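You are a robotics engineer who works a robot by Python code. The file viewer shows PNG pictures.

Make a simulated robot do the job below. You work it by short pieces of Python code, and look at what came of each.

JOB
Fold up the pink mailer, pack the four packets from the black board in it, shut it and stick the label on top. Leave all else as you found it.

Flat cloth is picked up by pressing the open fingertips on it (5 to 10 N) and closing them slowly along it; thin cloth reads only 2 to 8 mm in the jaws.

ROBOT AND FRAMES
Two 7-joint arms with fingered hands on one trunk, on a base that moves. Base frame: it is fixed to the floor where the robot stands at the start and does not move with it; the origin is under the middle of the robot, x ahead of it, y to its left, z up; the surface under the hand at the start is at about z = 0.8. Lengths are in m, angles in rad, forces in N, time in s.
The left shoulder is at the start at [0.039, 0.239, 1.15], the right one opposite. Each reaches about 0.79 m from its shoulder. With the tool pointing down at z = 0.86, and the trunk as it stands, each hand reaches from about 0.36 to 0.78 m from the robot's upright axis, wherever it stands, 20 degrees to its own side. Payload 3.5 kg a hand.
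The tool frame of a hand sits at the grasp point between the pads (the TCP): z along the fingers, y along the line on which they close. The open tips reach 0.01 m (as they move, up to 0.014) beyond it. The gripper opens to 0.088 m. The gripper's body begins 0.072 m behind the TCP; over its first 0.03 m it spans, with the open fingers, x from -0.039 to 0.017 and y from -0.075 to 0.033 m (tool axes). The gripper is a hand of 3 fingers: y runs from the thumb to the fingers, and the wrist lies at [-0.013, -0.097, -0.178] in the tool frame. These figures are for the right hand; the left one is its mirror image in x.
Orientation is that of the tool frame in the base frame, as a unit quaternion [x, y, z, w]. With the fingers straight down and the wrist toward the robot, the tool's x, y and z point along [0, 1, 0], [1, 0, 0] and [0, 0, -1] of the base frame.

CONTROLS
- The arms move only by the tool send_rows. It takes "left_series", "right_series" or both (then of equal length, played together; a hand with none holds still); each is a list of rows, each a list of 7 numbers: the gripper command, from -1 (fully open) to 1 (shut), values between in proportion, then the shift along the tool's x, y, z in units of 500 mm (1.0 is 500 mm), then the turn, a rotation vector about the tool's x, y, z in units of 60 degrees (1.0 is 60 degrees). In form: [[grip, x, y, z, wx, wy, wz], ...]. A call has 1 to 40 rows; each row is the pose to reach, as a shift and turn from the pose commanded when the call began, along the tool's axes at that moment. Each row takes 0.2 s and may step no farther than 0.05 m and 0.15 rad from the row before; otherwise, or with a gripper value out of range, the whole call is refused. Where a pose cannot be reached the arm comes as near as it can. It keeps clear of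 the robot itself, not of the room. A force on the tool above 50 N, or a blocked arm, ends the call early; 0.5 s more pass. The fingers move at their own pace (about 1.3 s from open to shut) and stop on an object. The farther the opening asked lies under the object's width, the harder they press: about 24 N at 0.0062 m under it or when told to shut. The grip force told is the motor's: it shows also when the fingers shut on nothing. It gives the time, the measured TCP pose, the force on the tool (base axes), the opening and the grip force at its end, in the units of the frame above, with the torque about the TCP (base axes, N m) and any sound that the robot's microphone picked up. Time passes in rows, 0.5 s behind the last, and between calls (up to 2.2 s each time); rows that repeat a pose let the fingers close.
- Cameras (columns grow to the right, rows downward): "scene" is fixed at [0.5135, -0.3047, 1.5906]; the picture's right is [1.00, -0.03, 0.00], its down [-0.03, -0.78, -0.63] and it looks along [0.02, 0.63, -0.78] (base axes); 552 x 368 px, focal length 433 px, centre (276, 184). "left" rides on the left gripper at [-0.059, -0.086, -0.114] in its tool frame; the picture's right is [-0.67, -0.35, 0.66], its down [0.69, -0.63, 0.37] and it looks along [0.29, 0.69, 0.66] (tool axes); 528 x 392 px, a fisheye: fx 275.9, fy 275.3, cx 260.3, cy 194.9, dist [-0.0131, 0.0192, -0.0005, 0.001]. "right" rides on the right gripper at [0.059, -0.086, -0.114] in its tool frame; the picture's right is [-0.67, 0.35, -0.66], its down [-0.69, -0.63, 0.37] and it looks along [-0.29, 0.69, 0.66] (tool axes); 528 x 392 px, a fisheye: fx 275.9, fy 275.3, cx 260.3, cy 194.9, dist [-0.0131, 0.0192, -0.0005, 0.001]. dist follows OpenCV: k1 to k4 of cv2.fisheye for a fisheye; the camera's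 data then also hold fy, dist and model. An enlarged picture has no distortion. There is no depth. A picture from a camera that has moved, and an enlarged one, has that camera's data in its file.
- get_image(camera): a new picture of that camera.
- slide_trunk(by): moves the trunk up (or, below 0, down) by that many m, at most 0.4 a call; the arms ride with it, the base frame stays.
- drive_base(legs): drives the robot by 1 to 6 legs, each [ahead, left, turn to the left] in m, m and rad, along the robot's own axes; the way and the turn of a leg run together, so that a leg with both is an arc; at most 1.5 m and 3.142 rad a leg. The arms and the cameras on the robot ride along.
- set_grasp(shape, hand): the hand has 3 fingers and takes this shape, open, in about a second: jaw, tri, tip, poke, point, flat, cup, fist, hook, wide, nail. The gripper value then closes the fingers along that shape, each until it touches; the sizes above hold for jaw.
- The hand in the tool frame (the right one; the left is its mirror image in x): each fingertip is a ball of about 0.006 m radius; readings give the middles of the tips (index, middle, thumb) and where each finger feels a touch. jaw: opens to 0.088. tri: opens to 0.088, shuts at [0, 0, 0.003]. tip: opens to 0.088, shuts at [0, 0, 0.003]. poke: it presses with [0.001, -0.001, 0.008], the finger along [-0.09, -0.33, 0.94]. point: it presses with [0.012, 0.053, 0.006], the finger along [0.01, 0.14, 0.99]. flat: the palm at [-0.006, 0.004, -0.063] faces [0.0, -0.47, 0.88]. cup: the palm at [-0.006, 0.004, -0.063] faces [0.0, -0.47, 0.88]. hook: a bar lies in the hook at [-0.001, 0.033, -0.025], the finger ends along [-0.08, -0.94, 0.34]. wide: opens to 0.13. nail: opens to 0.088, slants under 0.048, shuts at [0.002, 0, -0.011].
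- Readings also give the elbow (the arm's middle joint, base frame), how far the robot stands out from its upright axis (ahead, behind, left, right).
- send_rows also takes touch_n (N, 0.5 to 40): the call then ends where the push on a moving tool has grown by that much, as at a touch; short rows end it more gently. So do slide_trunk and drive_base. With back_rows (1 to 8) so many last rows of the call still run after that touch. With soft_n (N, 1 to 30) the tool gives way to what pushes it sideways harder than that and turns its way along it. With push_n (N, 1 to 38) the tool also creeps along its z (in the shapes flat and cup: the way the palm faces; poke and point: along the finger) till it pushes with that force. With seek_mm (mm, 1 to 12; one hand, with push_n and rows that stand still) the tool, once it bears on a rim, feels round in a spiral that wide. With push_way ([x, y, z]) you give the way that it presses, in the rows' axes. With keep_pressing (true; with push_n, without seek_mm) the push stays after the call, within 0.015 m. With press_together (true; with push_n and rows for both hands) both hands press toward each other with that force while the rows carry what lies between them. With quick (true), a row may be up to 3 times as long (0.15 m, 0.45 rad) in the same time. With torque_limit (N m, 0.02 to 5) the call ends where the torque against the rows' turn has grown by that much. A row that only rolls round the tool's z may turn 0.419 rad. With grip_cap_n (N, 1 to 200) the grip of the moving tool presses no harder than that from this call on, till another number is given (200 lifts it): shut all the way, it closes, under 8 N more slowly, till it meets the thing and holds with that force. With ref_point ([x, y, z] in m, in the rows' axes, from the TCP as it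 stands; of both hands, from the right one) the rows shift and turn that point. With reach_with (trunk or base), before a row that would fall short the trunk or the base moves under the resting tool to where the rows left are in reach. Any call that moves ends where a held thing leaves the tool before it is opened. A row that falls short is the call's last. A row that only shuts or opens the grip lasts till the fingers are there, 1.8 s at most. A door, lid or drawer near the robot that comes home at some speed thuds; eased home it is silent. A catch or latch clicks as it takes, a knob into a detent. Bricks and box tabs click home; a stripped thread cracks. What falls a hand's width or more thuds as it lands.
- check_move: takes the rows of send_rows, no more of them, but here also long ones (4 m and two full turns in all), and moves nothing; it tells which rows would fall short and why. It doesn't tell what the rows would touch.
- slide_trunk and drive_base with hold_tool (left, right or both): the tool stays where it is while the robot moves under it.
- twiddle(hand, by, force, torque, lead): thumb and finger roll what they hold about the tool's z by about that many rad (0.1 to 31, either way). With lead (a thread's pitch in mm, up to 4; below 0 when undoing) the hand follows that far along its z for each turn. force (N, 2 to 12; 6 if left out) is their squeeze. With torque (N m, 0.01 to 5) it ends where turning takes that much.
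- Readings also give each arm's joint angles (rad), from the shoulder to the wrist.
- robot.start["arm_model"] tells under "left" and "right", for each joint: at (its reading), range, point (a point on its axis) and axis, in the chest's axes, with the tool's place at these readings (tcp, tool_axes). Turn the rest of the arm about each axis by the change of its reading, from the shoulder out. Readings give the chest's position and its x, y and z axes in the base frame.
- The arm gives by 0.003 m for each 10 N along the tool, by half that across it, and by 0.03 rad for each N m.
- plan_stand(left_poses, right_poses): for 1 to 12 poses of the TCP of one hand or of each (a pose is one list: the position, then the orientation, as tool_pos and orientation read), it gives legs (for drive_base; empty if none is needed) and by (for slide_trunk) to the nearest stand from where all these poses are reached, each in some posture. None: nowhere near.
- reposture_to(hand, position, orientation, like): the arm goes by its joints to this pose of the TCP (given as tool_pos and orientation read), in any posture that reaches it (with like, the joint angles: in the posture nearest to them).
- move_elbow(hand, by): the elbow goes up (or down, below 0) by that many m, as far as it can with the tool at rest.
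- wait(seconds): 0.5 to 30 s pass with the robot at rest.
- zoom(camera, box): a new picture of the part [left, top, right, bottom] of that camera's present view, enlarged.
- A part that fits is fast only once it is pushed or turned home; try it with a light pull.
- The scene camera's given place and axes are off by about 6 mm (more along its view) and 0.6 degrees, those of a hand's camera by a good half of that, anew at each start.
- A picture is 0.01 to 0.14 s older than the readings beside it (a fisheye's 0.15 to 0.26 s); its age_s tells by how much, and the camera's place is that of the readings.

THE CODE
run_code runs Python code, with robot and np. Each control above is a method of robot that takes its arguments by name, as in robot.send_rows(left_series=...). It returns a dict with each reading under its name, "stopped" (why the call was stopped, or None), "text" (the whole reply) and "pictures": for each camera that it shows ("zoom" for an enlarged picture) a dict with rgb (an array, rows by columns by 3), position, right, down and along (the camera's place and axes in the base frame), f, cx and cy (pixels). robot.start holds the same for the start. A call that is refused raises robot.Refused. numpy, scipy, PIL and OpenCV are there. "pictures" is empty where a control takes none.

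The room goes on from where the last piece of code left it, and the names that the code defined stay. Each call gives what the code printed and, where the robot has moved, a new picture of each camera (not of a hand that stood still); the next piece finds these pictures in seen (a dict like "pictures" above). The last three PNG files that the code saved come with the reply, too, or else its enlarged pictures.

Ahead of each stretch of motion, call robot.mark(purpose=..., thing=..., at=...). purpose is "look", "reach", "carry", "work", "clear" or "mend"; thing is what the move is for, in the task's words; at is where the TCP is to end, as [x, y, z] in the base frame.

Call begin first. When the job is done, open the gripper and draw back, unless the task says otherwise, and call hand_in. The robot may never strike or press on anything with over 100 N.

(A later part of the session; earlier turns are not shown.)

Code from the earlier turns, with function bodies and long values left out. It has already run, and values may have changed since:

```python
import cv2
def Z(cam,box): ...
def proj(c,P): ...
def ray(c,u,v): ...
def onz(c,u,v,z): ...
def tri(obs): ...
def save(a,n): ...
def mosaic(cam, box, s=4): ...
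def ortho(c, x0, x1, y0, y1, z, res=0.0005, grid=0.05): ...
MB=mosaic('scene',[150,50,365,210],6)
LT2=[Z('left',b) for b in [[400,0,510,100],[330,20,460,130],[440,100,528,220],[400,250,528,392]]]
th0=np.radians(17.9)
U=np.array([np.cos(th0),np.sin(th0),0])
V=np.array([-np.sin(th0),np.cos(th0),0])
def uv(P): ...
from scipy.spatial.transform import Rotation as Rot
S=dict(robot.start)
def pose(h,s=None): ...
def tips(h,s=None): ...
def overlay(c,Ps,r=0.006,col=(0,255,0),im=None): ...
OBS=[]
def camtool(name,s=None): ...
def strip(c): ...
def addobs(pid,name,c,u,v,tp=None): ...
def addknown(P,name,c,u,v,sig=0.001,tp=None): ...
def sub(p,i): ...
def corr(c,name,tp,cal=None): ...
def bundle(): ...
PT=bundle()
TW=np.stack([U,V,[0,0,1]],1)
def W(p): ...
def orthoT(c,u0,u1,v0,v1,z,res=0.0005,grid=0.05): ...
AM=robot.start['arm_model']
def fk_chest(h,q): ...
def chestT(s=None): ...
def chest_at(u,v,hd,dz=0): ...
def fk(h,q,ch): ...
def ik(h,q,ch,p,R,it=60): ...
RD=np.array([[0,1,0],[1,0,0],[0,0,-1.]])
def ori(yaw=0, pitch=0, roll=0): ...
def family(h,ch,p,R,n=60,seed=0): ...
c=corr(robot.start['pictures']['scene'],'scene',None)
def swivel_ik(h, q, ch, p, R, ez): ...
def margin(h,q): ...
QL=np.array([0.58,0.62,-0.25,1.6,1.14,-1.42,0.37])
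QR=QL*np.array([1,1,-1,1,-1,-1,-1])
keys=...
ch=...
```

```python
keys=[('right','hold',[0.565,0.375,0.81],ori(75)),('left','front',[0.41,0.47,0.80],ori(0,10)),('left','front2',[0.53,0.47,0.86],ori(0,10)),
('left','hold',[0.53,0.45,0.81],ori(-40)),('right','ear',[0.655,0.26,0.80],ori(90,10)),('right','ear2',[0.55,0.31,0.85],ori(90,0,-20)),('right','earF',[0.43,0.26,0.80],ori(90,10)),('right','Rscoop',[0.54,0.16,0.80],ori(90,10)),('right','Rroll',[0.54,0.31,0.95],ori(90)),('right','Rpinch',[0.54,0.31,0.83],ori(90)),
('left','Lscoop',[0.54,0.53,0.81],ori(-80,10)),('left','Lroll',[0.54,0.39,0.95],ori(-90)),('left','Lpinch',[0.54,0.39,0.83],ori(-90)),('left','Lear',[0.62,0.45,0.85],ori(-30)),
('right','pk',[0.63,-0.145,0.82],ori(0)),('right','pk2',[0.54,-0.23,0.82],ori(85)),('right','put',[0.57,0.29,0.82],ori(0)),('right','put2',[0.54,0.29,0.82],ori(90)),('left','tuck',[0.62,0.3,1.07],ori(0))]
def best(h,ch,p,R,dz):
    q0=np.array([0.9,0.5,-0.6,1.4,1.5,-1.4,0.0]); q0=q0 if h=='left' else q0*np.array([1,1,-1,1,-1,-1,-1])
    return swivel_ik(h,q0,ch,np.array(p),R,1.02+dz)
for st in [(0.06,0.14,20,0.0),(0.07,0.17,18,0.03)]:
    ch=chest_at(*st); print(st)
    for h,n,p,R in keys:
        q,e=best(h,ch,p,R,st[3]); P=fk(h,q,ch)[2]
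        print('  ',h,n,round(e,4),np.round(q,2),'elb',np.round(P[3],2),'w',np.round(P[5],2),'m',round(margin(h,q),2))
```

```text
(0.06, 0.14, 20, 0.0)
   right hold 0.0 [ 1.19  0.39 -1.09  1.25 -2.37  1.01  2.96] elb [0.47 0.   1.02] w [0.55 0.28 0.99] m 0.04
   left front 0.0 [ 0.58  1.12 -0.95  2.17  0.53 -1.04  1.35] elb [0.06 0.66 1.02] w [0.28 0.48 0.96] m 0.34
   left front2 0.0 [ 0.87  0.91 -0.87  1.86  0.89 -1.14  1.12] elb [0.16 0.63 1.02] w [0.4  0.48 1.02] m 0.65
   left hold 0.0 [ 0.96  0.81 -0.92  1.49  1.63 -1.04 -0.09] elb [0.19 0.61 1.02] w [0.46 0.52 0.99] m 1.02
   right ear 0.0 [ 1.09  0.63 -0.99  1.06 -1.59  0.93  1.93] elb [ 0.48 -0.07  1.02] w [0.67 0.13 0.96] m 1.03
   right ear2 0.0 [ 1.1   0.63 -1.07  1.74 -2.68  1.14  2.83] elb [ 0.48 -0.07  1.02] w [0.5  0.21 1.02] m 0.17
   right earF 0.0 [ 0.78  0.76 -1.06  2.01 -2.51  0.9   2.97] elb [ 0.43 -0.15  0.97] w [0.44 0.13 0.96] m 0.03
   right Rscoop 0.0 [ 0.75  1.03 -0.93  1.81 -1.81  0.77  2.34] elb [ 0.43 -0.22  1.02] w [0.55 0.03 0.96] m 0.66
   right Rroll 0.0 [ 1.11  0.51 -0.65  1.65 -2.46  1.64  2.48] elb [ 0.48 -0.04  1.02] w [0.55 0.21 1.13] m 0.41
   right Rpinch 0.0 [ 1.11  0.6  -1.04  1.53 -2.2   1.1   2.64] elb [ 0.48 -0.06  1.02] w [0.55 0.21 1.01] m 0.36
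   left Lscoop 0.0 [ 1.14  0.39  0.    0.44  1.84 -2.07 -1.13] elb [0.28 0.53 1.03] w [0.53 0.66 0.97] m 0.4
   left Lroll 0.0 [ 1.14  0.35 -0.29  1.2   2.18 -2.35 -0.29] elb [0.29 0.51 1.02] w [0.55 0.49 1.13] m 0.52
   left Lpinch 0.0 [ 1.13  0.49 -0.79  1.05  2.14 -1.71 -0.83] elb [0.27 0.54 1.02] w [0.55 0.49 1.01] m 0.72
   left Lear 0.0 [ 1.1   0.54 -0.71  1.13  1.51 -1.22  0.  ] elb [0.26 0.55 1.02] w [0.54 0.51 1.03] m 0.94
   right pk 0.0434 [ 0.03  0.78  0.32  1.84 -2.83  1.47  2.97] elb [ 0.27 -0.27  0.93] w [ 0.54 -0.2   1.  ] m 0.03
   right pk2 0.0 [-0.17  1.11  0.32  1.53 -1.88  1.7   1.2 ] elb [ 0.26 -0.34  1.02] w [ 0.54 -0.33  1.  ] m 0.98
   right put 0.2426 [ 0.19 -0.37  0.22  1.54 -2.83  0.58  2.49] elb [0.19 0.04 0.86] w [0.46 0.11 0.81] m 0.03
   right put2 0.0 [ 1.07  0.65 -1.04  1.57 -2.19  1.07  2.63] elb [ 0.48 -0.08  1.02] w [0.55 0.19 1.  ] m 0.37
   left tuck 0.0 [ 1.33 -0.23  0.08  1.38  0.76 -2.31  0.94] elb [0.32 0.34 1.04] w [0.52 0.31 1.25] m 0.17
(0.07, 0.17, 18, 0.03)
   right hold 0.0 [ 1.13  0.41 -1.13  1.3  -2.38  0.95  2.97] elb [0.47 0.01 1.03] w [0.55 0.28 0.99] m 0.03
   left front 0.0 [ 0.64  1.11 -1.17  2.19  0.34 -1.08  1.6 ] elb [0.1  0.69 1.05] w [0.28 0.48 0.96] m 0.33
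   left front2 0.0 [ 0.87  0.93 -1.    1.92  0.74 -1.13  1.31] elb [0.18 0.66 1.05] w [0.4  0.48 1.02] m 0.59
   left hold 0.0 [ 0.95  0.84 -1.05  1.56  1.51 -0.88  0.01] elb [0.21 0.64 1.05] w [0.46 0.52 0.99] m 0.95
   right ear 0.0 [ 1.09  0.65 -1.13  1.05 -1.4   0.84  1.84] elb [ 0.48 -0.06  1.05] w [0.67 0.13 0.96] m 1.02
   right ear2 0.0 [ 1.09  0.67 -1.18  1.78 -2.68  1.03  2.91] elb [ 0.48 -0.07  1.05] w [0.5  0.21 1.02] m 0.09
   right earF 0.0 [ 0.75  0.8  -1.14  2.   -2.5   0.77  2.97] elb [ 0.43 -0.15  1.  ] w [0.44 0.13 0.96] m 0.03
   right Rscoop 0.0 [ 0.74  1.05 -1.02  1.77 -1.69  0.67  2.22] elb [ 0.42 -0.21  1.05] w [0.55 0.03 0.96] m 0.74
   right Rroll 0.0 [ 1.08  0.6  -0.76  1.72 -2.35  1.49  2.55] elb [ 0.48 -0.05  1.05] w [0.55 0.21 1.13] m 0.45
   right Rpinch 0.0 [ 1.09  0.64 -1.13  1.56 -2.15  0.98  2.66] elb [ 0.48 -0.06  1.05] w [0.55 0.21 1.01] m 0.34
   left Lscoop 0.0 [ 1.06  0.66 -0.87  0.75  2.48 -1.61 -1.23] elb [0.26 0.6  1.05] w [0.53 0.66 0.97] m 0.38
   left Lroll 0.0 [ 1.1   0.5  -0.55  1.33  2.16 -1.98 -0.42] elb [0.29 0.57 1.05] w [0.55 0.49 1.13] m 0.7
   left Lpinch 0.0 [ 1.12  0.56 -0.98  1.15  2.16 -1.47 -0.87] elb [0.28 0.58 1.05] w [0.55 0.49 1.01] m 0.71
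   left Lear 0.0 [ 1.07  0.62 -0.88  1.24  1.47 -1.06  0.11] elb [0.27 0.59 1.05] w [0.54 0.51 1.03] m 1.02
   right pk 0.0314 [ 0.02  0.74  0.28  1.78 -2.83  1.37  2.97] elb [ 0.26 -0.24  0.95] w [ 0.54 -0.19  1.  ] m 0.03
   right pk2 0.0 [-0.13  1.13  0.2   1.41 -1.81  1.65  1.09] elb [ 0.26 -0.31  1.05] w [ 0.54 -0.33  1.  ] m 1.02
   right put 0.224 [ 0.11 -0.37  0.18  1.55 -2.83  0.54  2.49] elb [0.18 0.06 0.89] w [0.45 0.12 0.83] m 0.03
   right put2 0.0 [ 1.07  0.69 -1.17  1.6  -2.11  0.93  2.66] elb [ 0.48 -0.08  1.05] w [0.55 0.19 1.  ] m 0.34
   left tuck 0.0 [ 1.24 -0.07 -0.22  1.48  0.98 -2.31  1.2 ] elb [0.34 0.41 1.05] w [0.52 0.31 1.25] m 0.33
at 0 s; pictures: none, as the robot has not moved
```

```python
def best(h,ch,p,R,dz):
    q0=np.array([0.9,0.5,-0.6,1.4,1.5,-1.4,0.0])
    return swivel_ik(h,q0,ch,np.array(p),R,0.98+dz)
for st in [(0.06,0.14,20,0.0),(0.06,0.15,12,0.0)]:
    ch=chest_at(*st); print(st)
    for h,n,p,R in keys:
        q,e=best(h,ch,p,R,st[3]); P=fk(h,q,ch)[2]
        print('  ',h,n,round(e,4),np.round(q,2),'elb',np.round(P[3],2),'w',np.round(P[5],2),'m',round(margin(h,q),2))
```

```text
(0.06, 0.14, 20, 0.0)
   right hold 0.0 [ 1.05  0.28 -0.83  1.25  1.2  -1.2   0.28] elb [0.45 0.01 0.98] w [0.55 0.28 0.99] m 0.68
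   left front 0.0 [ 0.41  1.   -0.72  2.16  0.61 -1.1   1.13] elb [0.04 0.64 0.98] w [0.28 0.48 0.96] m 0.35
   left front2 0.0001 [ 0.74  0.79 -0.67  1.86  0.9  -1.26  0.98] elb [0.15 0.61 0.98] w [0.4  0.48 1.02] m 0.66
   left hold 0.0 [ 0.84  0.69 -0.67  1.48  1.55 -1.25 -0.08] elb [0.19 0.59 0.98] w [0.46 0.52 0.99] m 1.03
   right ear 0.0 [ 0.96  0.49 -0.62  1.05  1.78 -1.17 -0.63] elb [ 0.46 -0.06  0.98] w [0.67 0.13 0.96] m 0.89
   right ear2 0.0 [ 0.96  0.53 -0.88  1.74  1.08 -1.29  0.21] elb [ 0.46 -0.07  0.98] w [0.5  0.21 1.02] m 0.77
   right earF 0.0 [ 0.81  0.78 -1.1   2.02  1.08 -0.86  0.33] elb [ 0.44 -0.15  0.98] w [0.44 0.13 0.96] m 0.5
   right Rscoop 0.0 [ 0.61  0.91 -0.7   1.8   1.69 -0.97 -0.37] elb [ 0.41 -0.21  0.98] w [0.55 0.03 0.96] m 0.71
   right Rroll 0.0 [ 1.01  0.33 -0.43  1.64  1.6  -1.9   0.34] elb [ 0.45 -0.01  0.98] w [0.55 0.21 1.13] m 0.73
   right Rpinch 0.0 [ 0.97  0.49 -0.82  1.53  1.47 -1.3   0.08] elb [ 0.46 -0.06  0.98] w [0.55 0.21 1.01] m 0.9
   left Lscoop 0.0 [ 1.14  0.39  0.    0.44  1.84 -2.07 -1.13] elb [0.28 0.53 1.03] w [0.53 0.66 0.97] m 0.4
   left Lroll 0.0 [ 1.12  0.13  0.04  1.19  2.21 -2.83 -0.  ] elb [0.3  0.46 1.  ] w [0.55 0.49 1.13] m 0.03
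   left Lpinch 0.0 [ 1.01  0.3  -0.37  1.04  1.91 -2.04 -0.7 ] elb [0.27 0.5  0.98] w [0.55 0.49 1.01] m 0.7
   left Lear 0.0 [ 1.    0.36 -0.34  1.12  1.3  -1.46 -0.04] elb [0.26 0.51 0.98] w [0.54 0.51 1.03] m 0.76
   right pk 0.0 [ 0.02  1.    0.05  1.93  1.01 -1.38  1.08] elb [ 0.29 -0.31  0.98] w [ 0.53 -0.16  1.  ] m 0.58
   right pk2 0.0 [-0.1   0.96  0.45  1.54  2.24 -1.93 -0.77] elb [ 0.26 -0.32  0.98] w [ 0.54 -0.33  1.  ] m 0.62
   right put 0.0 [ 1.05  0.36 -1.01  1.57  0.99 -2.06  2.2 ] elb [ 0.45 -0.01  0.98] w [0.47 0.28 1.  ] m 0.76
   right put2 0.0 [ 0.95  0.56 -0.84  1.57  1.48 -1.26  0.05] elb [ 0.46 -0.08  0.98] w [0.55 0.19 1.  ] m 0.94
   left tuck 0.0 [ 1.33 -0.23  0.08  1.38  0.76 -2.31  0.94] elb [0.32 0.34 1.04] w [0.52 0.31 1.25] m 0.17
(0.06, 0.15, 12, 0.0)
   right hold 0.0001 [ 1.1   0.08 -0.77  1.06  1.19 -1.21  0.11] elb [0.41 0.03 0.98] w [0.55 0.28 0.99] m 0.48
   left front 0.0 [ 0.16  1.05 -0.54  2.27  0.55 -1.13  1.2 ] elb [0.05 0.65 0.98] w [0.28 0.48 0.96] m 0.25
   left front2 0.0 [ 0.57  0.91 -0.54  2.    0.87 -1.3   1.08] elb [0.16 0.63 0.98] w [0.4  0.48 1.02] m 0.52
   left hold 0.0 [ 0.67  0.83 -0.56  1.65  1.51 -1.23  0.01] elb [0.19 0.62 0.98] w [0.46 0.52 0.99] m 0.86
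   right ear 0.0 [ 1.06  0.21 -0.39  0.79  1.63 -1.34 -0.75] elb [ 0.42 -0.02  0.98] w [0.67 0.13 0.96] m 0.61
   right ear2 0.0001 [ 1.03  0.38 -0.91  1.61  1.11 -1.27  0.08] elb [ 0.43 -0.06  0.98] w [0.5  0.21 1.02] m 0.79
   right earF 0.0 [ 0.91  0.66 -1.16  1.91  1.2  -0.85  0.2 ] elb [ 0.41 -0.15  0.98] w [0.44 0.13 0.96] m 0.6
   right Rscoop 0.0 [ 0.77  0.79 -0.82  1.68  1.75 -1.01 -0.44] elb [ 0.39 -0.2   0.98] w [0.55 0.03 0.96] m 0.84
   right Rroll 0.0 [ 1.06  0.12 -0.39  1.49  1.55 -1.97  0.23] elb [0.42 0.01 0.98] w [0.55 0.21 1.13] m 0.52
   right Rpinch 0.0 [ 1.04  0.32 -0.83  1.37  1.5  -1.34 -0.04] elb [ 0.43 -0.04  0.98] w [0.55 0.21 1.01] m 0.73
   left Lscoop 0.0 [ 0.85  0.63 -0.18  0.89  2.14 -1.99 -0.93] elb [0.26 0.57 0.98] w [0.53 0.66 0.97] m 0.72
   left Lroll 0.0 [ 0.98  0.36 -0.06  1.41  2.29 -2.64  0.01] elb [0.31 0.5  0.98] w [0.55 0.49 1.13] m 0.22
   left Lpinch 0.0 [ 0.9   0.57 -0.51  1.28  2.03 -1.85 -0.65] elb [0.27 0.55 0.98] w [0.55 0.49 1.01] m 0.84
   left Lear 0.0 [ 0.87  0.6  -0.42  1.35  1.39 -1.4   0.12] elb [0.26 0.56 0.98] w [0.54 0.51 1.03] m 1.0
   right pk 0.0001 [ 0.28  1.   -0.18  1.83  1.02 -1.37  1.05] elb [ 0.28 -0.3   0.98] w [ 0.53 -0.16  1.  ] m 0.68
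   right pk2 0.0 [ 0.16  0.98  0.22  1.44  2.22 -1.95 -0.77] elb [ 0.26 -0.31  0.98] w [ 0.54 -0.33  1.  ] m 0.64
   right put 0.0 [ 1.09  0.21 -1.02  1.43  0.91 -1.96  2.05] elb [ 0.42 -0.    0.98] w [0.47 0.28 1.  ] m 0.61
   right put2 0.0 [ 1.02  0.39 -0.86  1.42  1.52 -1.29 -0.06] elb [ 0.43 -0.06  0.98] w [0.55 0.19 1.  ] m 0.79
   left tuck 0.0 [ 1.24 -0.11  0.05  1.55  0.93 -2.52  1.14] elb [0.35 0.35 1.02] w [0.52 0.31 1.25] m 0.29
at 0 s; pictures: none, as the robot has not moved
```

```python
from scipy.spatial.transform import Slerp
def upd(r):
    for k,v in r.items():
        if k not in('pictures',): S[k]=v
    return r
def tp(h):
    p,R=pose(h); return TW.T@p,TW.T@R
def ttips(h): return tips(h)@TW
def quatW(R): return Rot.from_matrix(TW@R).as_quat().tolist()
def show(h=None):
    for hh in ([h] if h else ['left','right']):
        p,R=tp(hh); print(hh,'p',p,'y',np.round(R[:,1],3),'z',np.round(R[:,2],3),'F',np.round(TW.T@np.array(S[hh+'_force']),1),'w',S[hh+'_grip_width'],'gf',S[hh+'_gripper_force'],'elb',np.round(uv(S[hh+'_elbow']),3),'q',np.round(S[hh+'_joint angles'],2))
    print('t',S['time'],'stopped',S['stopped'],'chest z',S['chest position'][2])
ST=(0.055,0.14,18,0.0); ch1=chest_at(*ST); ch0=chestT()
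def premap(p,R):
    Rr=ch0[1]@ch1[1].T; return ch0[0]+Rr@(np.array(p)-ch1[0]),Rr@R
READY={}
for h,p,R,ez in [('left',[0.39,0.455,0.99],ori(0,10),0.94),('right',[0.56,0.31,0.99],ori(70),1.08)]:
    q,e=swivel_ik(h,np.array([0.9,0.5,-0.6,1.4,1.5,-1.4,0.0]),ch1,np.array(p),R,ez)
    READY[h]=(q,)+premap(p,R); print(h,e,np.round(q,2),fk(h,q,ch1)[2][3],READY[h][1])
    q0=np.array(S[h+'_joint angles'])
    for s in np.linspace(0,1,9):
        pp,RR,P,A=fk(h,q0+(q-q0)*s,ch0); print('   ',np.round(pp,2),np.round(RR[:,2],2),np.round(P[3],2),np.round(P[5],2))
save(np.hstack([Z('right',[200,250,460,392])['rgb'],Z('right',[0,260,200,392])['rgb']]),'a.png')
```

```text
left 0.005158974064120101 [ 0.51  0.52  0.    2.48  1.52 -2.37  1.27] [0.1294 0.5568 0.9131] [0.4577 0.0593 0.9896]
    [0.42 0.32 1.01] [ 0.  0. -1.] [0.1  0.52 1.12] [0.33 0.36 1.19]
    [0.42 0.32 0.99] [-0.01 -0.02 -1.  ] [0.11 0.51 1.08] [0.34 0.36 1.17]
    [0.43 0.3  0.97] [-0.03 -0.05 -1.  ] [0.12 0.5  1.04] [0.34 0.35 1.15]
    [0.43 0.28 0.96] [-0.04 -0.08 -1.  ] [0.14 0.48 1.  ] [0.35 0.33 1.13]
    [0.44 0.25 0.95] [-0.04 -0.1  -0.99] [0.17 0.45 0.97] [0.36 0.31 1.12]
    [0.45 0.21 0.94] [-0.03 -0.11 -0.99] [0.2  0.42 0.94] [0.37 0.27 1.12]
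    [0.46 0.16 0.95] [-0.   -0.11 -0.99] [0.24 0.38 0.92] [0.38 0.23 1.12]
    [0.46 0.11 0.97] [ 0.05 -0.11 -0.99] [0.27 0.34 0.91] [0.38 0.19 1.13]
    [0.46 0.06 0.99] [ 0.13 -0.1  -0.99] [0.31 0.29 0.91] [0.37 0.14 1.15]
right 2.3050949560362984e-06 [ 1.31  0.6  -0.82  1.65  1.58 -1.53  0.71] [ 0.49   -0.0547  1.0802] [ 0.5104 -0.1578  0.99  ]
    [ 0.45 -0.13  1.01] [ 0. -0. -1.] [ 0.23 -0.31  1.36] [ 0.35 -0.11  1.19]
    [ 0.4  -0.02  1.  ] [-0.21  0.58 -0.78] [ 0.25 -0.32  1.33] [ 0.36 -0.1   1.19]
    [0.39 0.07 1.06] [-0.15  0.96 -0.25] [ 0.26 -0.34  1.29] [ 0.36 -0.09  1.19]
    [0.43 0.1  1.14] [0.21 0.94 0.27] [ 0.27 -0.35  1.26] [ 0.37 -0.09  1.19]
    [0.5  0.07 1.19] [0.69 0.58 0.44] [ 0.27 -0.36  1.22] [ 0.38 -0.1   1.19]
    [ 0.57 -0.01  1.19] [0.98 0.12 0.16] [ 0.27 -0.38  1.19] [ 0.4  -0.12  1.19]
    [ 0.59 -0.08  1.13] [ 0.91 -0.17 -0.37] [ 0.27 -0.39  1.15] [ 0.41 -0.15  1.19]
    [ 0.57 -0.13  1.05] [ 0.52 -0.19 -0.83] [ 0.25 -0.4   1.12] [ 0.43 -0.18  1.18]
    [ 0.51 -0.16  0.99] [-0. -0. -1.] [ 0.24 -0.41  1.08] [ 0.44 -0.22  1.17]
at 0 s; pictures: a.png
```

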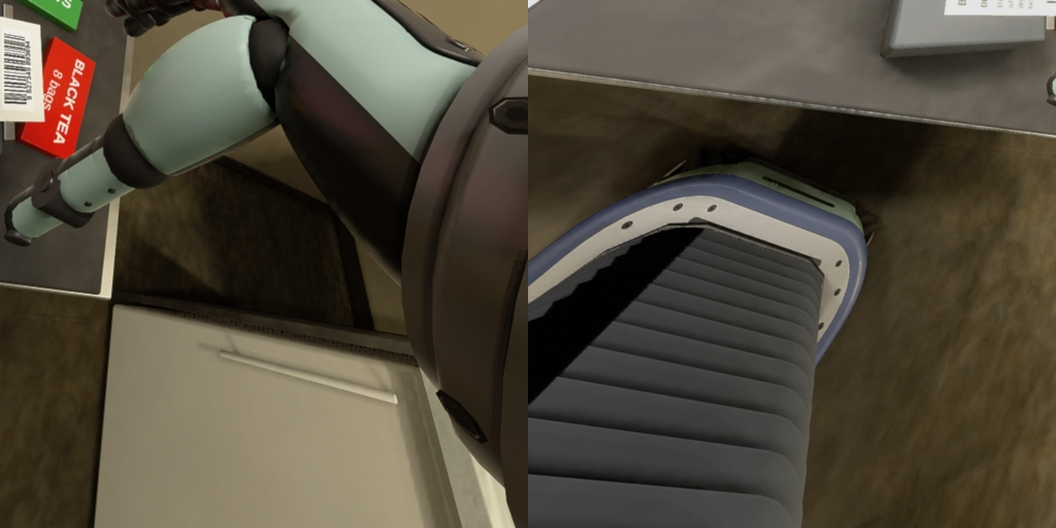

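```python
zz=Z('right',[200,250,460,392])
print('fridge foot',uv(onz(zz,113,305,0.0)),uv(onz(zz,95,527,0.0)))
ST=(0.04,0.14,18,0.0); ch1=chest_at(*ST)
for h,p,R,ez in [('left',[0.41,0.455,0.96],ori(0,10),0.94),('right',[0.56,0.30,0.99],ori(70),1.08)]:
    q,e=swivel_ik(h,np.array([0.9,0.5,-0.6,1.4,1.5,-1.4,0.0]),ch1,np.array(p),R,ez)
    READY[h]=(q,)+premap(p,R); print(h,e,np.round(q,2),fk(h,q,ch1)[2][3],READY[h][1])
q,p,R=READY['right']
robot.mark(purpose='reach',thing='pink mailer',at=W(p).tolist())
r=upd(robot.reposture_to(hand='right',position=W(p).tolist(),orientation=quatW(R),like=q.tolist())); print(r['text']); show()
```

```text
fridge foot [ 0.3263 -1.0894  0.    ] [-0.1258 -1.0923  0.    ]
left 1.3095322277450182e-06 [ 0.51  0.71 -0.19  2.38  1.26 -1.95  1.16] [0.0975 0.5952 0.9404] [0.486  0.0387 0.9597]
right 2.1155283254498825e-06 [ 1.3   0.62 -0.81  1.62  1.6  -1.52  0.66] [ 0.4751 -0.0616  1.0802] [ 0.5167 -0.1747  0.99  ]
time: 4.3
left_tool_pos: [0.3066, 0.4353, 1.0116]
left_orientation: [0.708, 0.706, -0.001, 0.0]
left_force: [0.3, -0.1, -0.7]
left_moment: [0.02, -0.02, -0.02]
left_grip_width: 0.0876
left_gripper_force: 0.1
left_shape: jaw
left_fingertips: [[-0.004, 0.0497, 0.0019], [0.0087, 0.0493, 0.0034], [-0.0003, -0.0499, 0.001]]
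left_joint angles: [-0.74, 1.243, 1.07, 2.388, 1.827, -1.435, 0.805]
left_elbow: [-0.0612, 0.5221, 1.1195]
right_tool_pos: [0.5457, -0.0064, 0.9912]
right_orientation: [0.325, 0.946, -0.001, 0.0]
right_force: [0.9, 0.8, -0.5]
right_moment: [-0.02, -0.01, -0.01]
right_grip_width: 0.0878
right_gripper_force: 0.0
right_shape: jaw
right_fingertips: [[0.0044, 0.0491, 0.0019], [-0.009, 0.0499, 0.0033], [0.0002, -0.0504, 0.0009]]
right_joint angles: [1.316, 0.641, -0.826, 1.634, 1.609, -1.499, 0.661]
right_elbow: [0.3526, -0.3297, 1.0867]
trunk travel left (down, up): [-0.225, 0.23]
robot x, y, heading: [0.0017, 0.0004, -0.003]
stands out: [0.598, 0.23, 0.584, 0.399]
chest position: [0.0154, 0.0008, 1.1476]
chest axes: [[0.9898, -0.0002, -0.1424], [0.0, 1.0, -0.0013], [0.1424, 0.0013, 0.9898]]
left p [0.4256 0.32   1.0116] y [ 0.951 -0.31  -0.001] z [-0.002 -0.001 -1.   ] F [ 0.3 -0.2 -0.7] w 0.0876 gf 0.1 elb [0.102 0.516 1.12 ] q [-0.74  1.24  1.07  2.39  1.83 -1.44  0.8 ]
right p [ 0.5173 -0.1738  0.9912] y [ 0.827  0.562 -0.002] z [-0.001 -0.002 -1.   ] F [ 1.1  0.5 -0.5] w 0.0878 gf 0.0 elb [ 0.234 -0.422  1.087] q [ 1.32  0.64 -0.83  1.63  1.61 -1.5   0.66]
t 4.3 stopped None chest z 1.1476
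at 4 s; pictures: scene, right, 083_zoom.png
```

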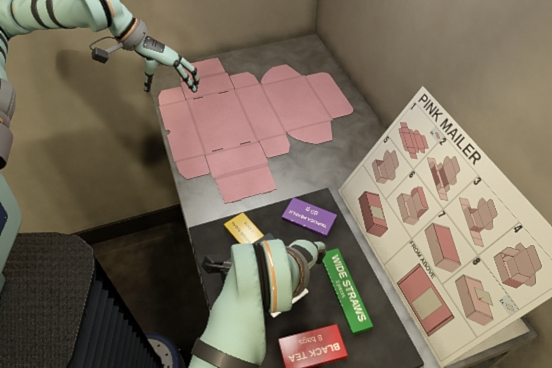

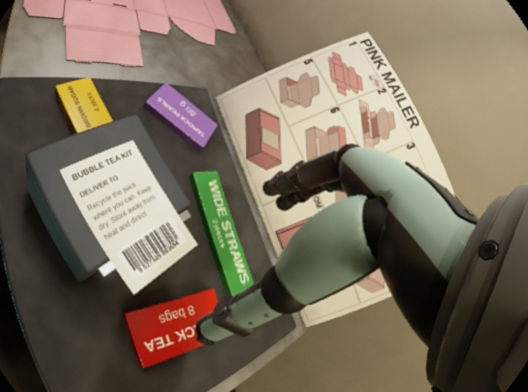

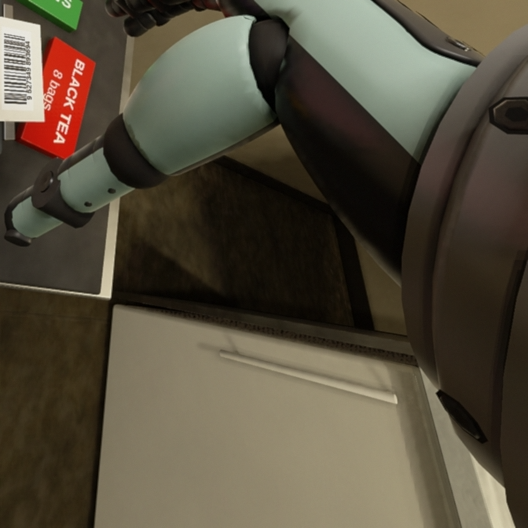

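```python
RT3=[Z('right',b) for b in [[20,110,220,310],[110,250,260,392],[40,60,230,180],[160,160,300,310]]]; RT3tp=pose('right')
save(np.vstack([np.hstack([t['rgb'] for t in RT3[:2]]),np.hstack([t['rgb'] for t in RT3[2:4]])]),'a.png')
q,p,R=READY['left']
robot.mark(purpose='reach',thing='pink mailer',at=W(p).tolist())
r=upd(robot.reposture_to(hand='left',position=W(p).tolist(),orientation=quatW(R),like=q.tolist())); show()
r=upd(robot.set_grasp(shape='nail',hand='left')); print(r['text'])
```

```text
left p [0.4875 0.038  0.9606] y [ 0.799 -0.575  0.175] z [ 0.138 -0.108 -0.985] F [0.2 0.8 0.4] w 0.0878 gf 0.0 elb [0.341 0.388 1.014] q [ 0.62  1.02 -0.4   2.39  1.22 -1.67  1.31]
right p [ 0.5173 -0.1741  0.9912] y [0.827 0.562 0.002] z [ 0.001  0.002 -1.   ] F [-0.8 -0.7  0.4] w 0.0878 gf 0.0 elb [ 0.233 -0.421  1.085] q [ 1.31  0.64 -0.83  1.64  1.61 -1.5   0.66]
t 7.3 stopped None chest z 1.1486
time: 8.2
left_tool_pos: [0.4514, 0.1877, 0.9598]
left_orientation: [0.805, 0.587, 0.05, 0.07]
left_force: [-0.5, 0.5, 0.7]
left_moment: [-0.04, 0.0, -0.02]
left_grip_width: 0.0881
left_gripper_force: 0.0
left_shape: nail
left_fingertips: [[-0.0006, 0.0488, 0.0027], [0.0081, -0.0028, -0.0364], [-0.0003, -0.0499, 0.001]]
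left_joint angles: [0.628, 1.025, -0.407, 2.393, 1.223, -1.682, 1.307]
left_elbow: [0.2043, 0.473, 1.0171]
right_tool_pos: [0.5459, -0.0067, 0.9911]
right_orientation: [0.325, 0.946, 0.001, 0.0]
right_force: [0.6, -0.9, -0.1]
right_moment: [0.02, -0.01, 0.01]
right_grip_width: 0.0878
right_gripper_force: 0.0
right_shape: jaw
right_fingertips: [[0.0044, 0.0491, 0.0019], [-0.009, 0.0499, 0.0033], [0.0002, -0.0504, 0.0009]]
right_joint angles: [1.314, 0.641, -0.827, 1.637, 1.607, -1.499, 0.665]
right_elbow: [0.3515, -0.3294, 1.0852]
trunk travel left (down, up): [-0.225, 0.23]
robot x, y, heading: [0.0017, 0.0004, -0.003]
stands out: [0.598, 0.23, 0.546, 0.4]
chest position: [0.0162, 0.0012, 1.1485]
chest axes: [[0.9897, -0.0001, -0.1428], [0.0, 1.0, -0.0007], [0.1428, 0.0007, 0.9897]]
at 8 s; pictures: scene, left, a.png
```

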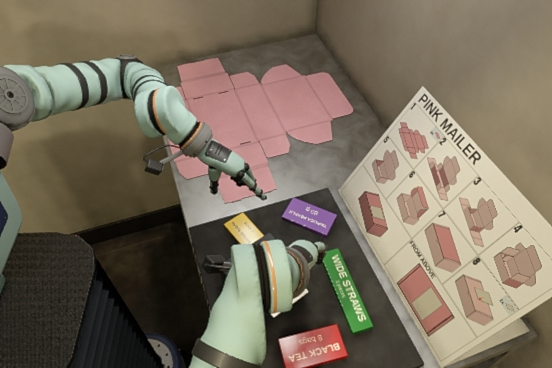

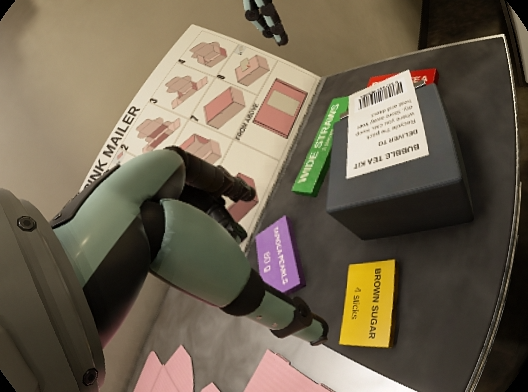

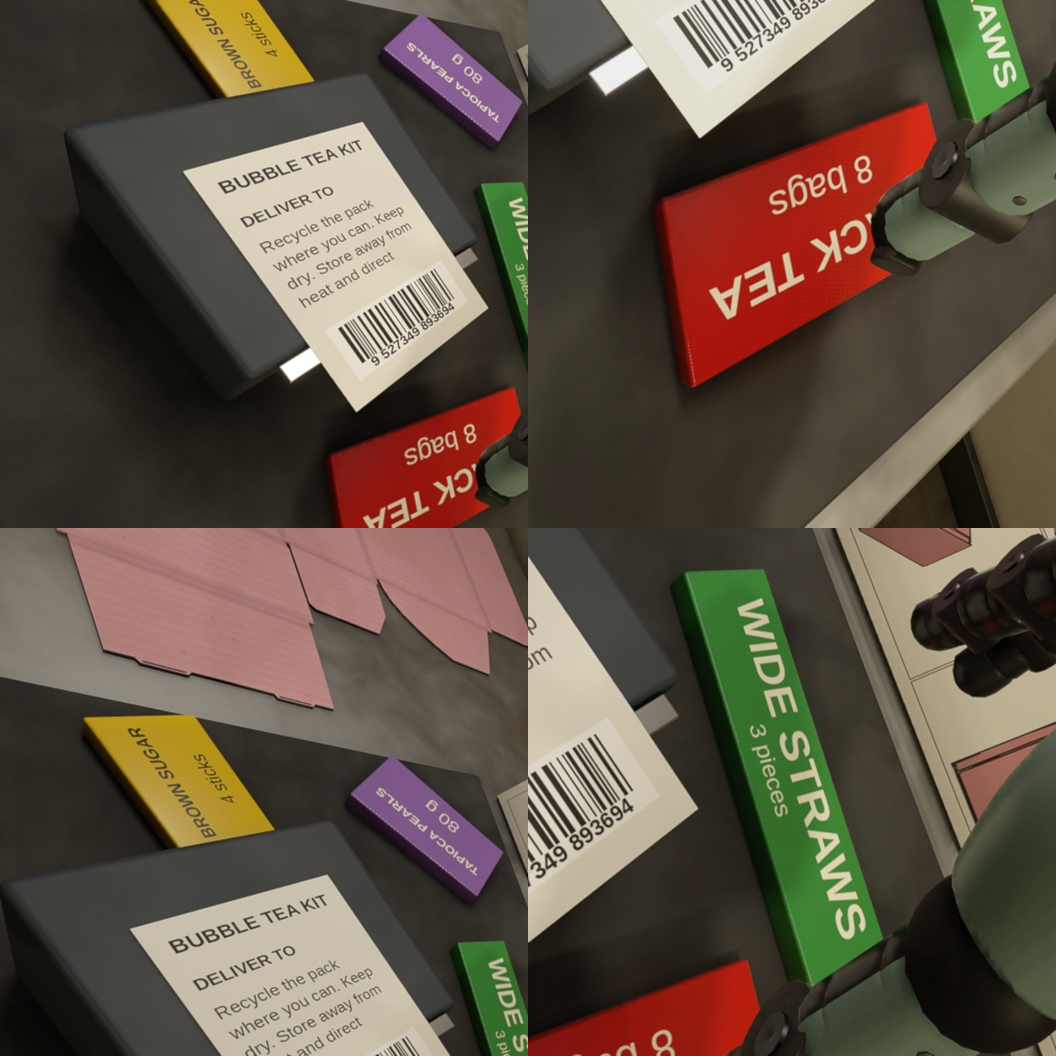

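```python
LT3=[Z('left',b) for b in [[325,55,485,245],[320,245,420,355],[240,205,330,305],[280,85,380,205]]]; LT3tp=pose('left')
save(np.vstack([np.hstack([t['rgb'] for t in LT3[:2]]),np.hstack([t['rgb'] for t in LT3[2:4]])]),'a.png')
def elbow_sweep(h,ch,p,R,zs=(0.92,0.98,1.04,1.10,1.16,1.22)):
    q=np.array([0.9,0.5,-0.6,1.4,1.5,-1.4,0.0]); out=[]
    for z in zs:
        q,e=swivel_ik(h,q,ch,np.array(p),R,z); out.append((e,q.copy(),fk(h,q,ch)[2][3]))
    return out
for st in [(0.04,0.10,22,0.0),(0.05,0.12,24,0.0)]:
    ch=chest_at(*st); print(st)
    for h,n,p,R in [('left','hold',[0.56,0.45,0.81],ori(-60)),('left','holdhi',[0.53,0.45,0.92],ori(-50)),('left','hold2',[0.52,0.44,0.81],ori(-30)),('right','front',[0.41,0.34,0.80],ori(10,10)),('right','front30',[0.41,0.34,0.80],ori(30,10)),('right','front2',[0.53,0.34,0.86],ori(10,10)),('right','ear',[0.655,0.26,0.80],ori(90,10)),('right','Rscoop',[0.54,0.16,0.80],ori(90,10))]:
        o=elbow_sweep(h,ch,p,R)
        print('  ',h,n,'err',np.round([a[0] for a in o],3),'m',np.round([margin(h,a[1]) for a in o],2),'v',np.round([a[2][1] for a in o],2),'z',np.round([a[2][2] for a in o],2),np.round(o[2][1],2))
```

```text
(0.04, 0.1, 22, 0.0)
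   left hold err [0. 0. 0. 0. 0. 0.] m [0.59 0.59 0.59 0.59 0.59 0.59] v [0.45 0.45 0.45 0.45 0.45 0.45] z [0.99 0.99 0.99 0.99 0.99 0.99] [ 1.06  0.19  0.13  0.75  1.34 -1.84 -0.77]
   left holdhi err [0. 0. 0. 0. 0. 0.] m [0.54 0.54 0.54 0.54 0.54 0.54] v [0.44 0.44 0.44 0.44 0.44 0.44] z [0.97 0.97 0.97 0.97 0.97 0.97] [ 0.99  0.15  0.24  1.3   1.52 -2.33 -0.12]
   left hold2 err [0. 0. 0. 0. 0. 0.] m [0.72 1.06 1.09 1.08 0.64 0.03] v [0.47 0.55 0.58 0.59 0.57 0.54] z [0.92 0.98 1.04 1.1  1.16 1.19] [ 1.06  0.82 -1.05  1.42  1.58 -0.91  0.04]
   right front err [0. 0. 0. 0. 0. 0.] m [0.4  0.41 0.23 0.11 0.05 0.03] v [0.03 0.04 0.07 0.1  0.13 0.15] z [0.92 0.98 1.04 1.1  1.16 1.18] [ 1.37  0.12 -1.58  1.58  1.17 -2.12  2.78]
   right front30 err [0. 0. 0. 0. 0. 0.] m [0.55 0.64 0.62 0.44 0.27 0.05] v [-0.01  0.    0.03  0.06  0.1   0.16] z [0.92 0.98 1.04 1.1  1.16 1.22] [ 1.35  0.26 -1.6   1.73  0.88 -1.78  2.38]
   right front2 err [0. 0. 0. 0. 0. 0.] m [0.28 0.57 0.68 0.58 0.48 0.4 ] v [0.05 0.02 0.02 0.04 0.06 0.1 ] z [0.92 0.98 1.04 1.1  1.16 1.22] [ 1.32  0.28 -1.26  1.48  1.   -1.95  2.28]
   right ear err [0. 0. 0. 0. 0. 0.] m [0.53 0.53 0.53 0.53 0.53 0.53] v [-0. -0. -0. -0. -0. -0.] z [0.97 0.97 0.97 0.97 0.97 0.97] [ 0.99  0.13  0.09  0.83  1.29 -1.5  -0.72]
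   right Rscoop err [0. 0. 0. 0. 0. 0.] m [0.82 0.81 0.8  0.79 0.03 0.03] v [-0.19 -0.22 -0.22 -0.2  -0.17 -0.17] z [0.92 0.98 1.04 1.1  1.15 1.15] [ 0.92  1.01 -1.11  1.72  1.76 -0.65 -0.4 ]
(0.05, 0.12, 24, 0.0)
   left hold err [0. 0. 0. 0. 0. 0.] m [0.53 0.53 0.53 0.53 0.53 0.53] v [0.46 0.46 0.46 0.46 0.46 0.46] z [0.98 0.98 0.98 0.98 0.98 0.98] [ 1.03  0.13  0.09  0.84  1.34 -1.86 -0.71]
   left holdhi err [0. 0. 0. 0. 0. 0.] m [0.49 0.49 0.49 0.49 0.49 0.49] v [0.45 0.45 0.45 0.45 0.45 0.45] z [0.96 0.96 0.96 0.96 0.96 0.96] [ 0.98  0.09  0.19  1.35  1.51 -2.34 -0.08]
   left hold2 err [0. 0. 0. 0. 0. 0.] m [0.74 1.03 1.05 1.04 0.63 0.03] v [0.5  0.57 0.6  0.6  0.58 0.55] z [0.92 0.98 1.04 1.1  1.16 1.2 ] [ 1.09  0.79 -1.09  1.47  1.52 -0.91  0.13]
   right front err [0. 0. 0. 0. 0. 0.] m [0.49 0.24 0.08 0.03 0.03 0.03] v [0.03 0.06 0.08 0.1  0.1  0.1 ] z [0.92 0.98 1.04 1.07 1.07 1.07] [ 1.37  0.19 -1.62  1.71  1.25 -2.21  2.92]
   right front30 err [0. 0. 0. 0. 0. 0.] m [0.64 0.66 0.52 0.34 0.17 0.03] v [-0.    0.02  0.04  0.08  0.12  0.16] z [0.92 0.98 1.04 1.1  1.16 1.2 ] [ 1.34  0.33 -1.63  1.85  0.91 -1.88  2.48]
   right front2 err [0. 0. 0. 0. 0. 0.] m [0.46 0.68 0.62 0.48 0.38 0.3 ] v [0.04 0.02 0.03 0.04 0.07 0.11] z [0.92 0.98 1.04 1.1  1.16 1.22] [ 1.28  0.38 -1.28  1.64  1.05 -2.04  2.39]
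   right ear err [0. 0. 0. 0. 0. 0.] m [0.53 0.53 0.53 0.53 0.53 0.53] v [0.01 0.01 0.01 0.01 0.01 0.01] z [0.94 0.94 0.94 0.94 0.94 0.94] [ 0.86  0.13  0.17  1.04  1.28 -1.64 -0.63]
   right Rscoop err [0. 0. 0. 0. 0. 0.] m [0.72 0.71 0.7  0.69 0.03 0.03] v [-0.19 -0.22 -0.22 -0.2  -0.17 -0.17] z [0.92 0.98 1.04 1.1  1.15 1.15] [ 0.79  1.1  -1.02  1.81  1.72 -0.65 -0.38]
at 8 s; pictures: a.png
```

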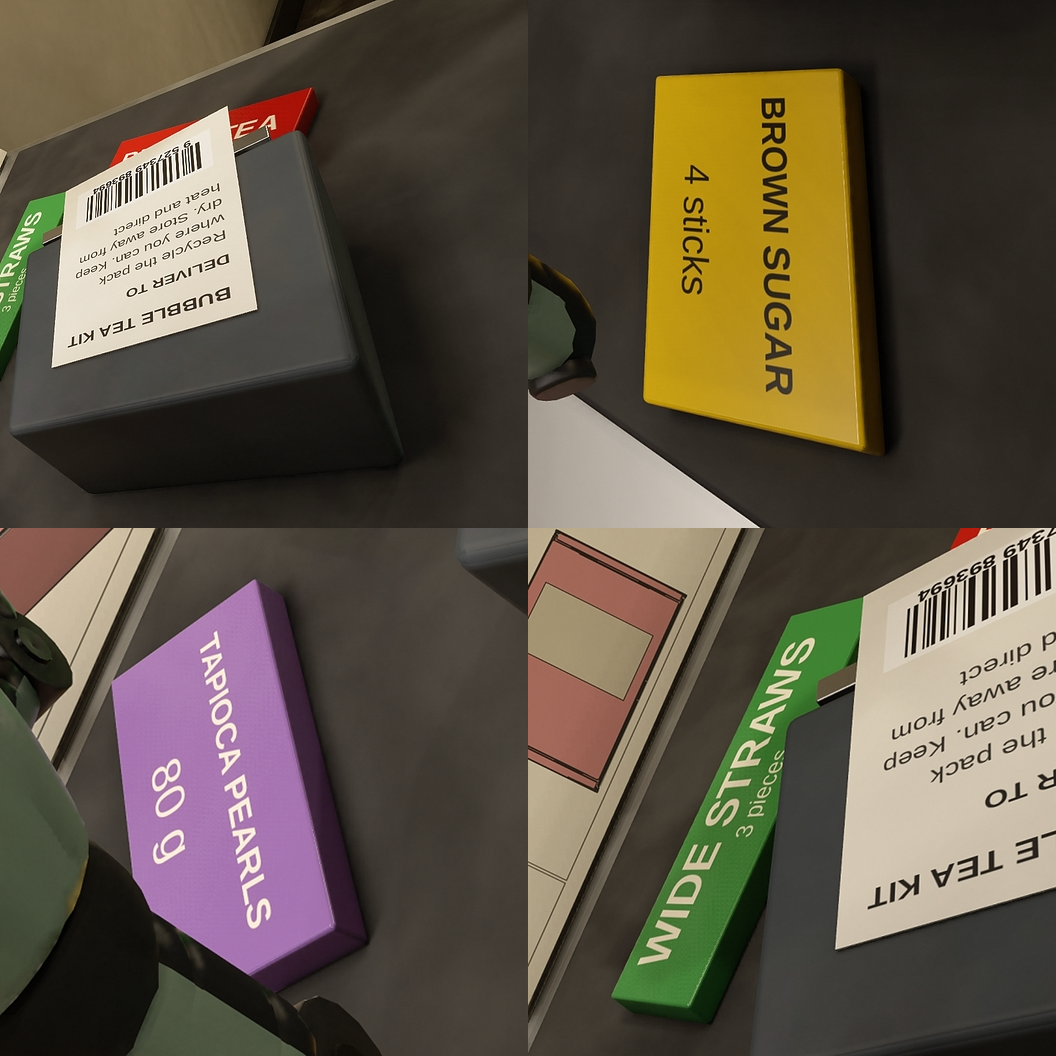

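```python
def leg_to(u,v,hd):
    x,y,h0=S['robot x, y, heading']; P=W([u,v,0]); th=th0+np.radians(hd)-h0
    d=Rot.from_euler('z',-h0).as_matrix()[:2,:2]@(P[:2]-[x,y])
    if abs(th)>1e-3:
        Vm=np.array([[np.sin(th),-(1-np.cos(th))],[1-np.cos(th),np.sin(th)]])/th; d=np.linalg.solve(Vm,d)
    return [float(d[0]),float(d[1]),float(th)]
def stand():
    x,y,h=S['robot x, y, heading']; return np.r_[uv([x,y,0])[:2],np.degrees(h-th0)]
lg=leg_to(0.05,0.105,20); print(lg)
robot.mark(purpose='reach',thing='pink mailer',at=W([0.41,0.435,0.96]).tolist())
r=upd(robot.drive_base(legs=[lg])); show(); print(stand(),S['stands out'])
```

```text
[0.05095379293331432, 0.10625912597735741, 0.6644797865058508]
left p [0.4115 0.4328 0.9591] y [0.985 0.03  0.171] z [ 0.171  0.004 -0.985] F [-1.1 -0.6  0. ] w 0.0881 gf 0.1 elb [0.084 0.62  1.019] q [ 0.63  1.02 -0.41  2.4   1.22 -1.68  1.31]
right p [0.5657 0.2811 0.9908] y [0.313 0.95  0.   ] z [ 0.  0. -1.] F [ 0.3  0.7 -0.1] w 0.0878 gf 0.1 elb [ 0.488 -0.085  1.085] q [ 1.31  0.64 -0.83  1.64  1.61 -1.5   0.66]
t 10.4 stopped None chest z 1.147
[ 0.0491  0.1098 19.3996] [0.598, 0.264, 0.545, 0.402]
at 10 s; pictures: scene, right, left
```

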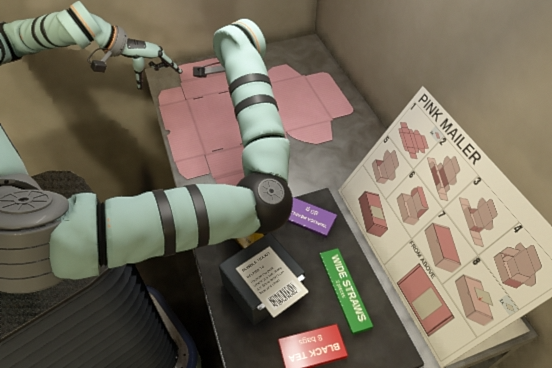

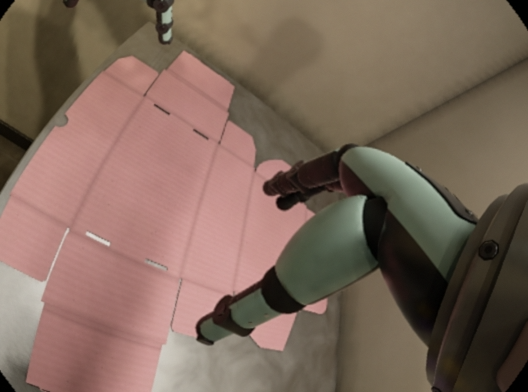

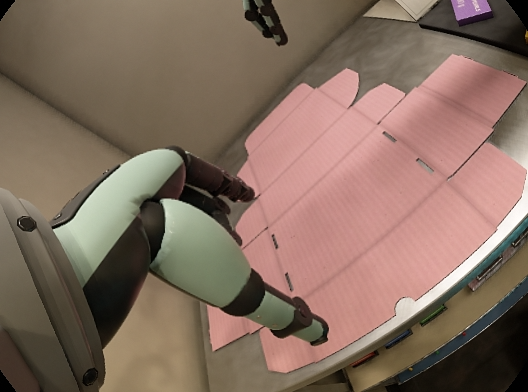

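```python
def cam_now(name):
    c=robot.get_image(camera=name)['pictures'][name]
    return c
def CT(c,name,tp_=None):
    # calibrated camera in the table frame
    o=corr(c,name,tp_ if tp_ is not None else camtool(name))
    for k in ['position','right','down','along']: o[k]=TW.T@o[k]
    return o
def zoomat(name,P,half=0.05,c=None):
    # enlarged picture centred on a table-frame point; returns raw zoom
    c=c or cam_now(name); ct=CT(c,name); q=proj(ct,P)[0]; d=np.linalg.norm(np.array(P)-ct['position']); hw=max(half*c['f']/d,20)
    Hh,Ww=c['rgb'].shape[:2]
    if name=='scene': hw=max(hw,30); hx=hw*1.5
    else: hx=hw
    hx=min(hx,Ww/2);hw=min(hw,Hh/2)
    x=np.clip(q[0],hx,Ww-hx);y=np.clip(q[1],hw,Hh-hw)
    return Z(name,[float(x-hx),float(y-hw),float(x+hx),float(y+hw)])
def grid(ims,n=2):
    H=max(i.shape[0] for i in ims);Wd=max(i.shape[1] for i in ims)
    ims=[np.pad(i,((0,H-i.shape[0]),(0,Wd-i.shape[1]),(0,0))) for i in ims]
    while len(ims)%n: ims.append(np.zeros_like(ims[0]))
    return np.vstack([np.hstack(ims[i:i+n]) for i in range(0,len(ims),n)])
def marks(z,name,Ps,col=(0,255,0)):
    im=z['rgb'].copy(); ct=CT(z,name)
    for P in Ps:
        if (np.array(P)-ct['position'])@ct['along']<=0.01: continue
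        q=proj(ct,P)[0]
        if abs(q).max()<3000: cv2.circle(im,(int(q[0]*16),int(q[1]*16)),16*5,col,1,cv2.LINE_AA,4)
    return im
BP={k:uv(v) for k,v in PT.items() if k.startswith('b_')}
cl=cam_now('left');cr=cam_now('right')
ZL4=[zoomat('left',P,0.06,cl) for P in [(0.40,0.42,0.803),(0.44,0.27,0.803),(0.60,0.2,0.803)]]
ZR4=[zoomat('right',P,0.07,cr) for P in [(0.42,0.47,0.803),(0.47,0.26,0.803),(0.6,0.6,0.803)]]
TP4={h:pose(h) for h in ['left','right']}
save(grid([marks(z,'left',BP.values()) for z in ZL4]+[marks(z,'right',BP.values()) for z in ZR4],3),'a.png')
```

```text
at 10 s; pictures: a.png
```

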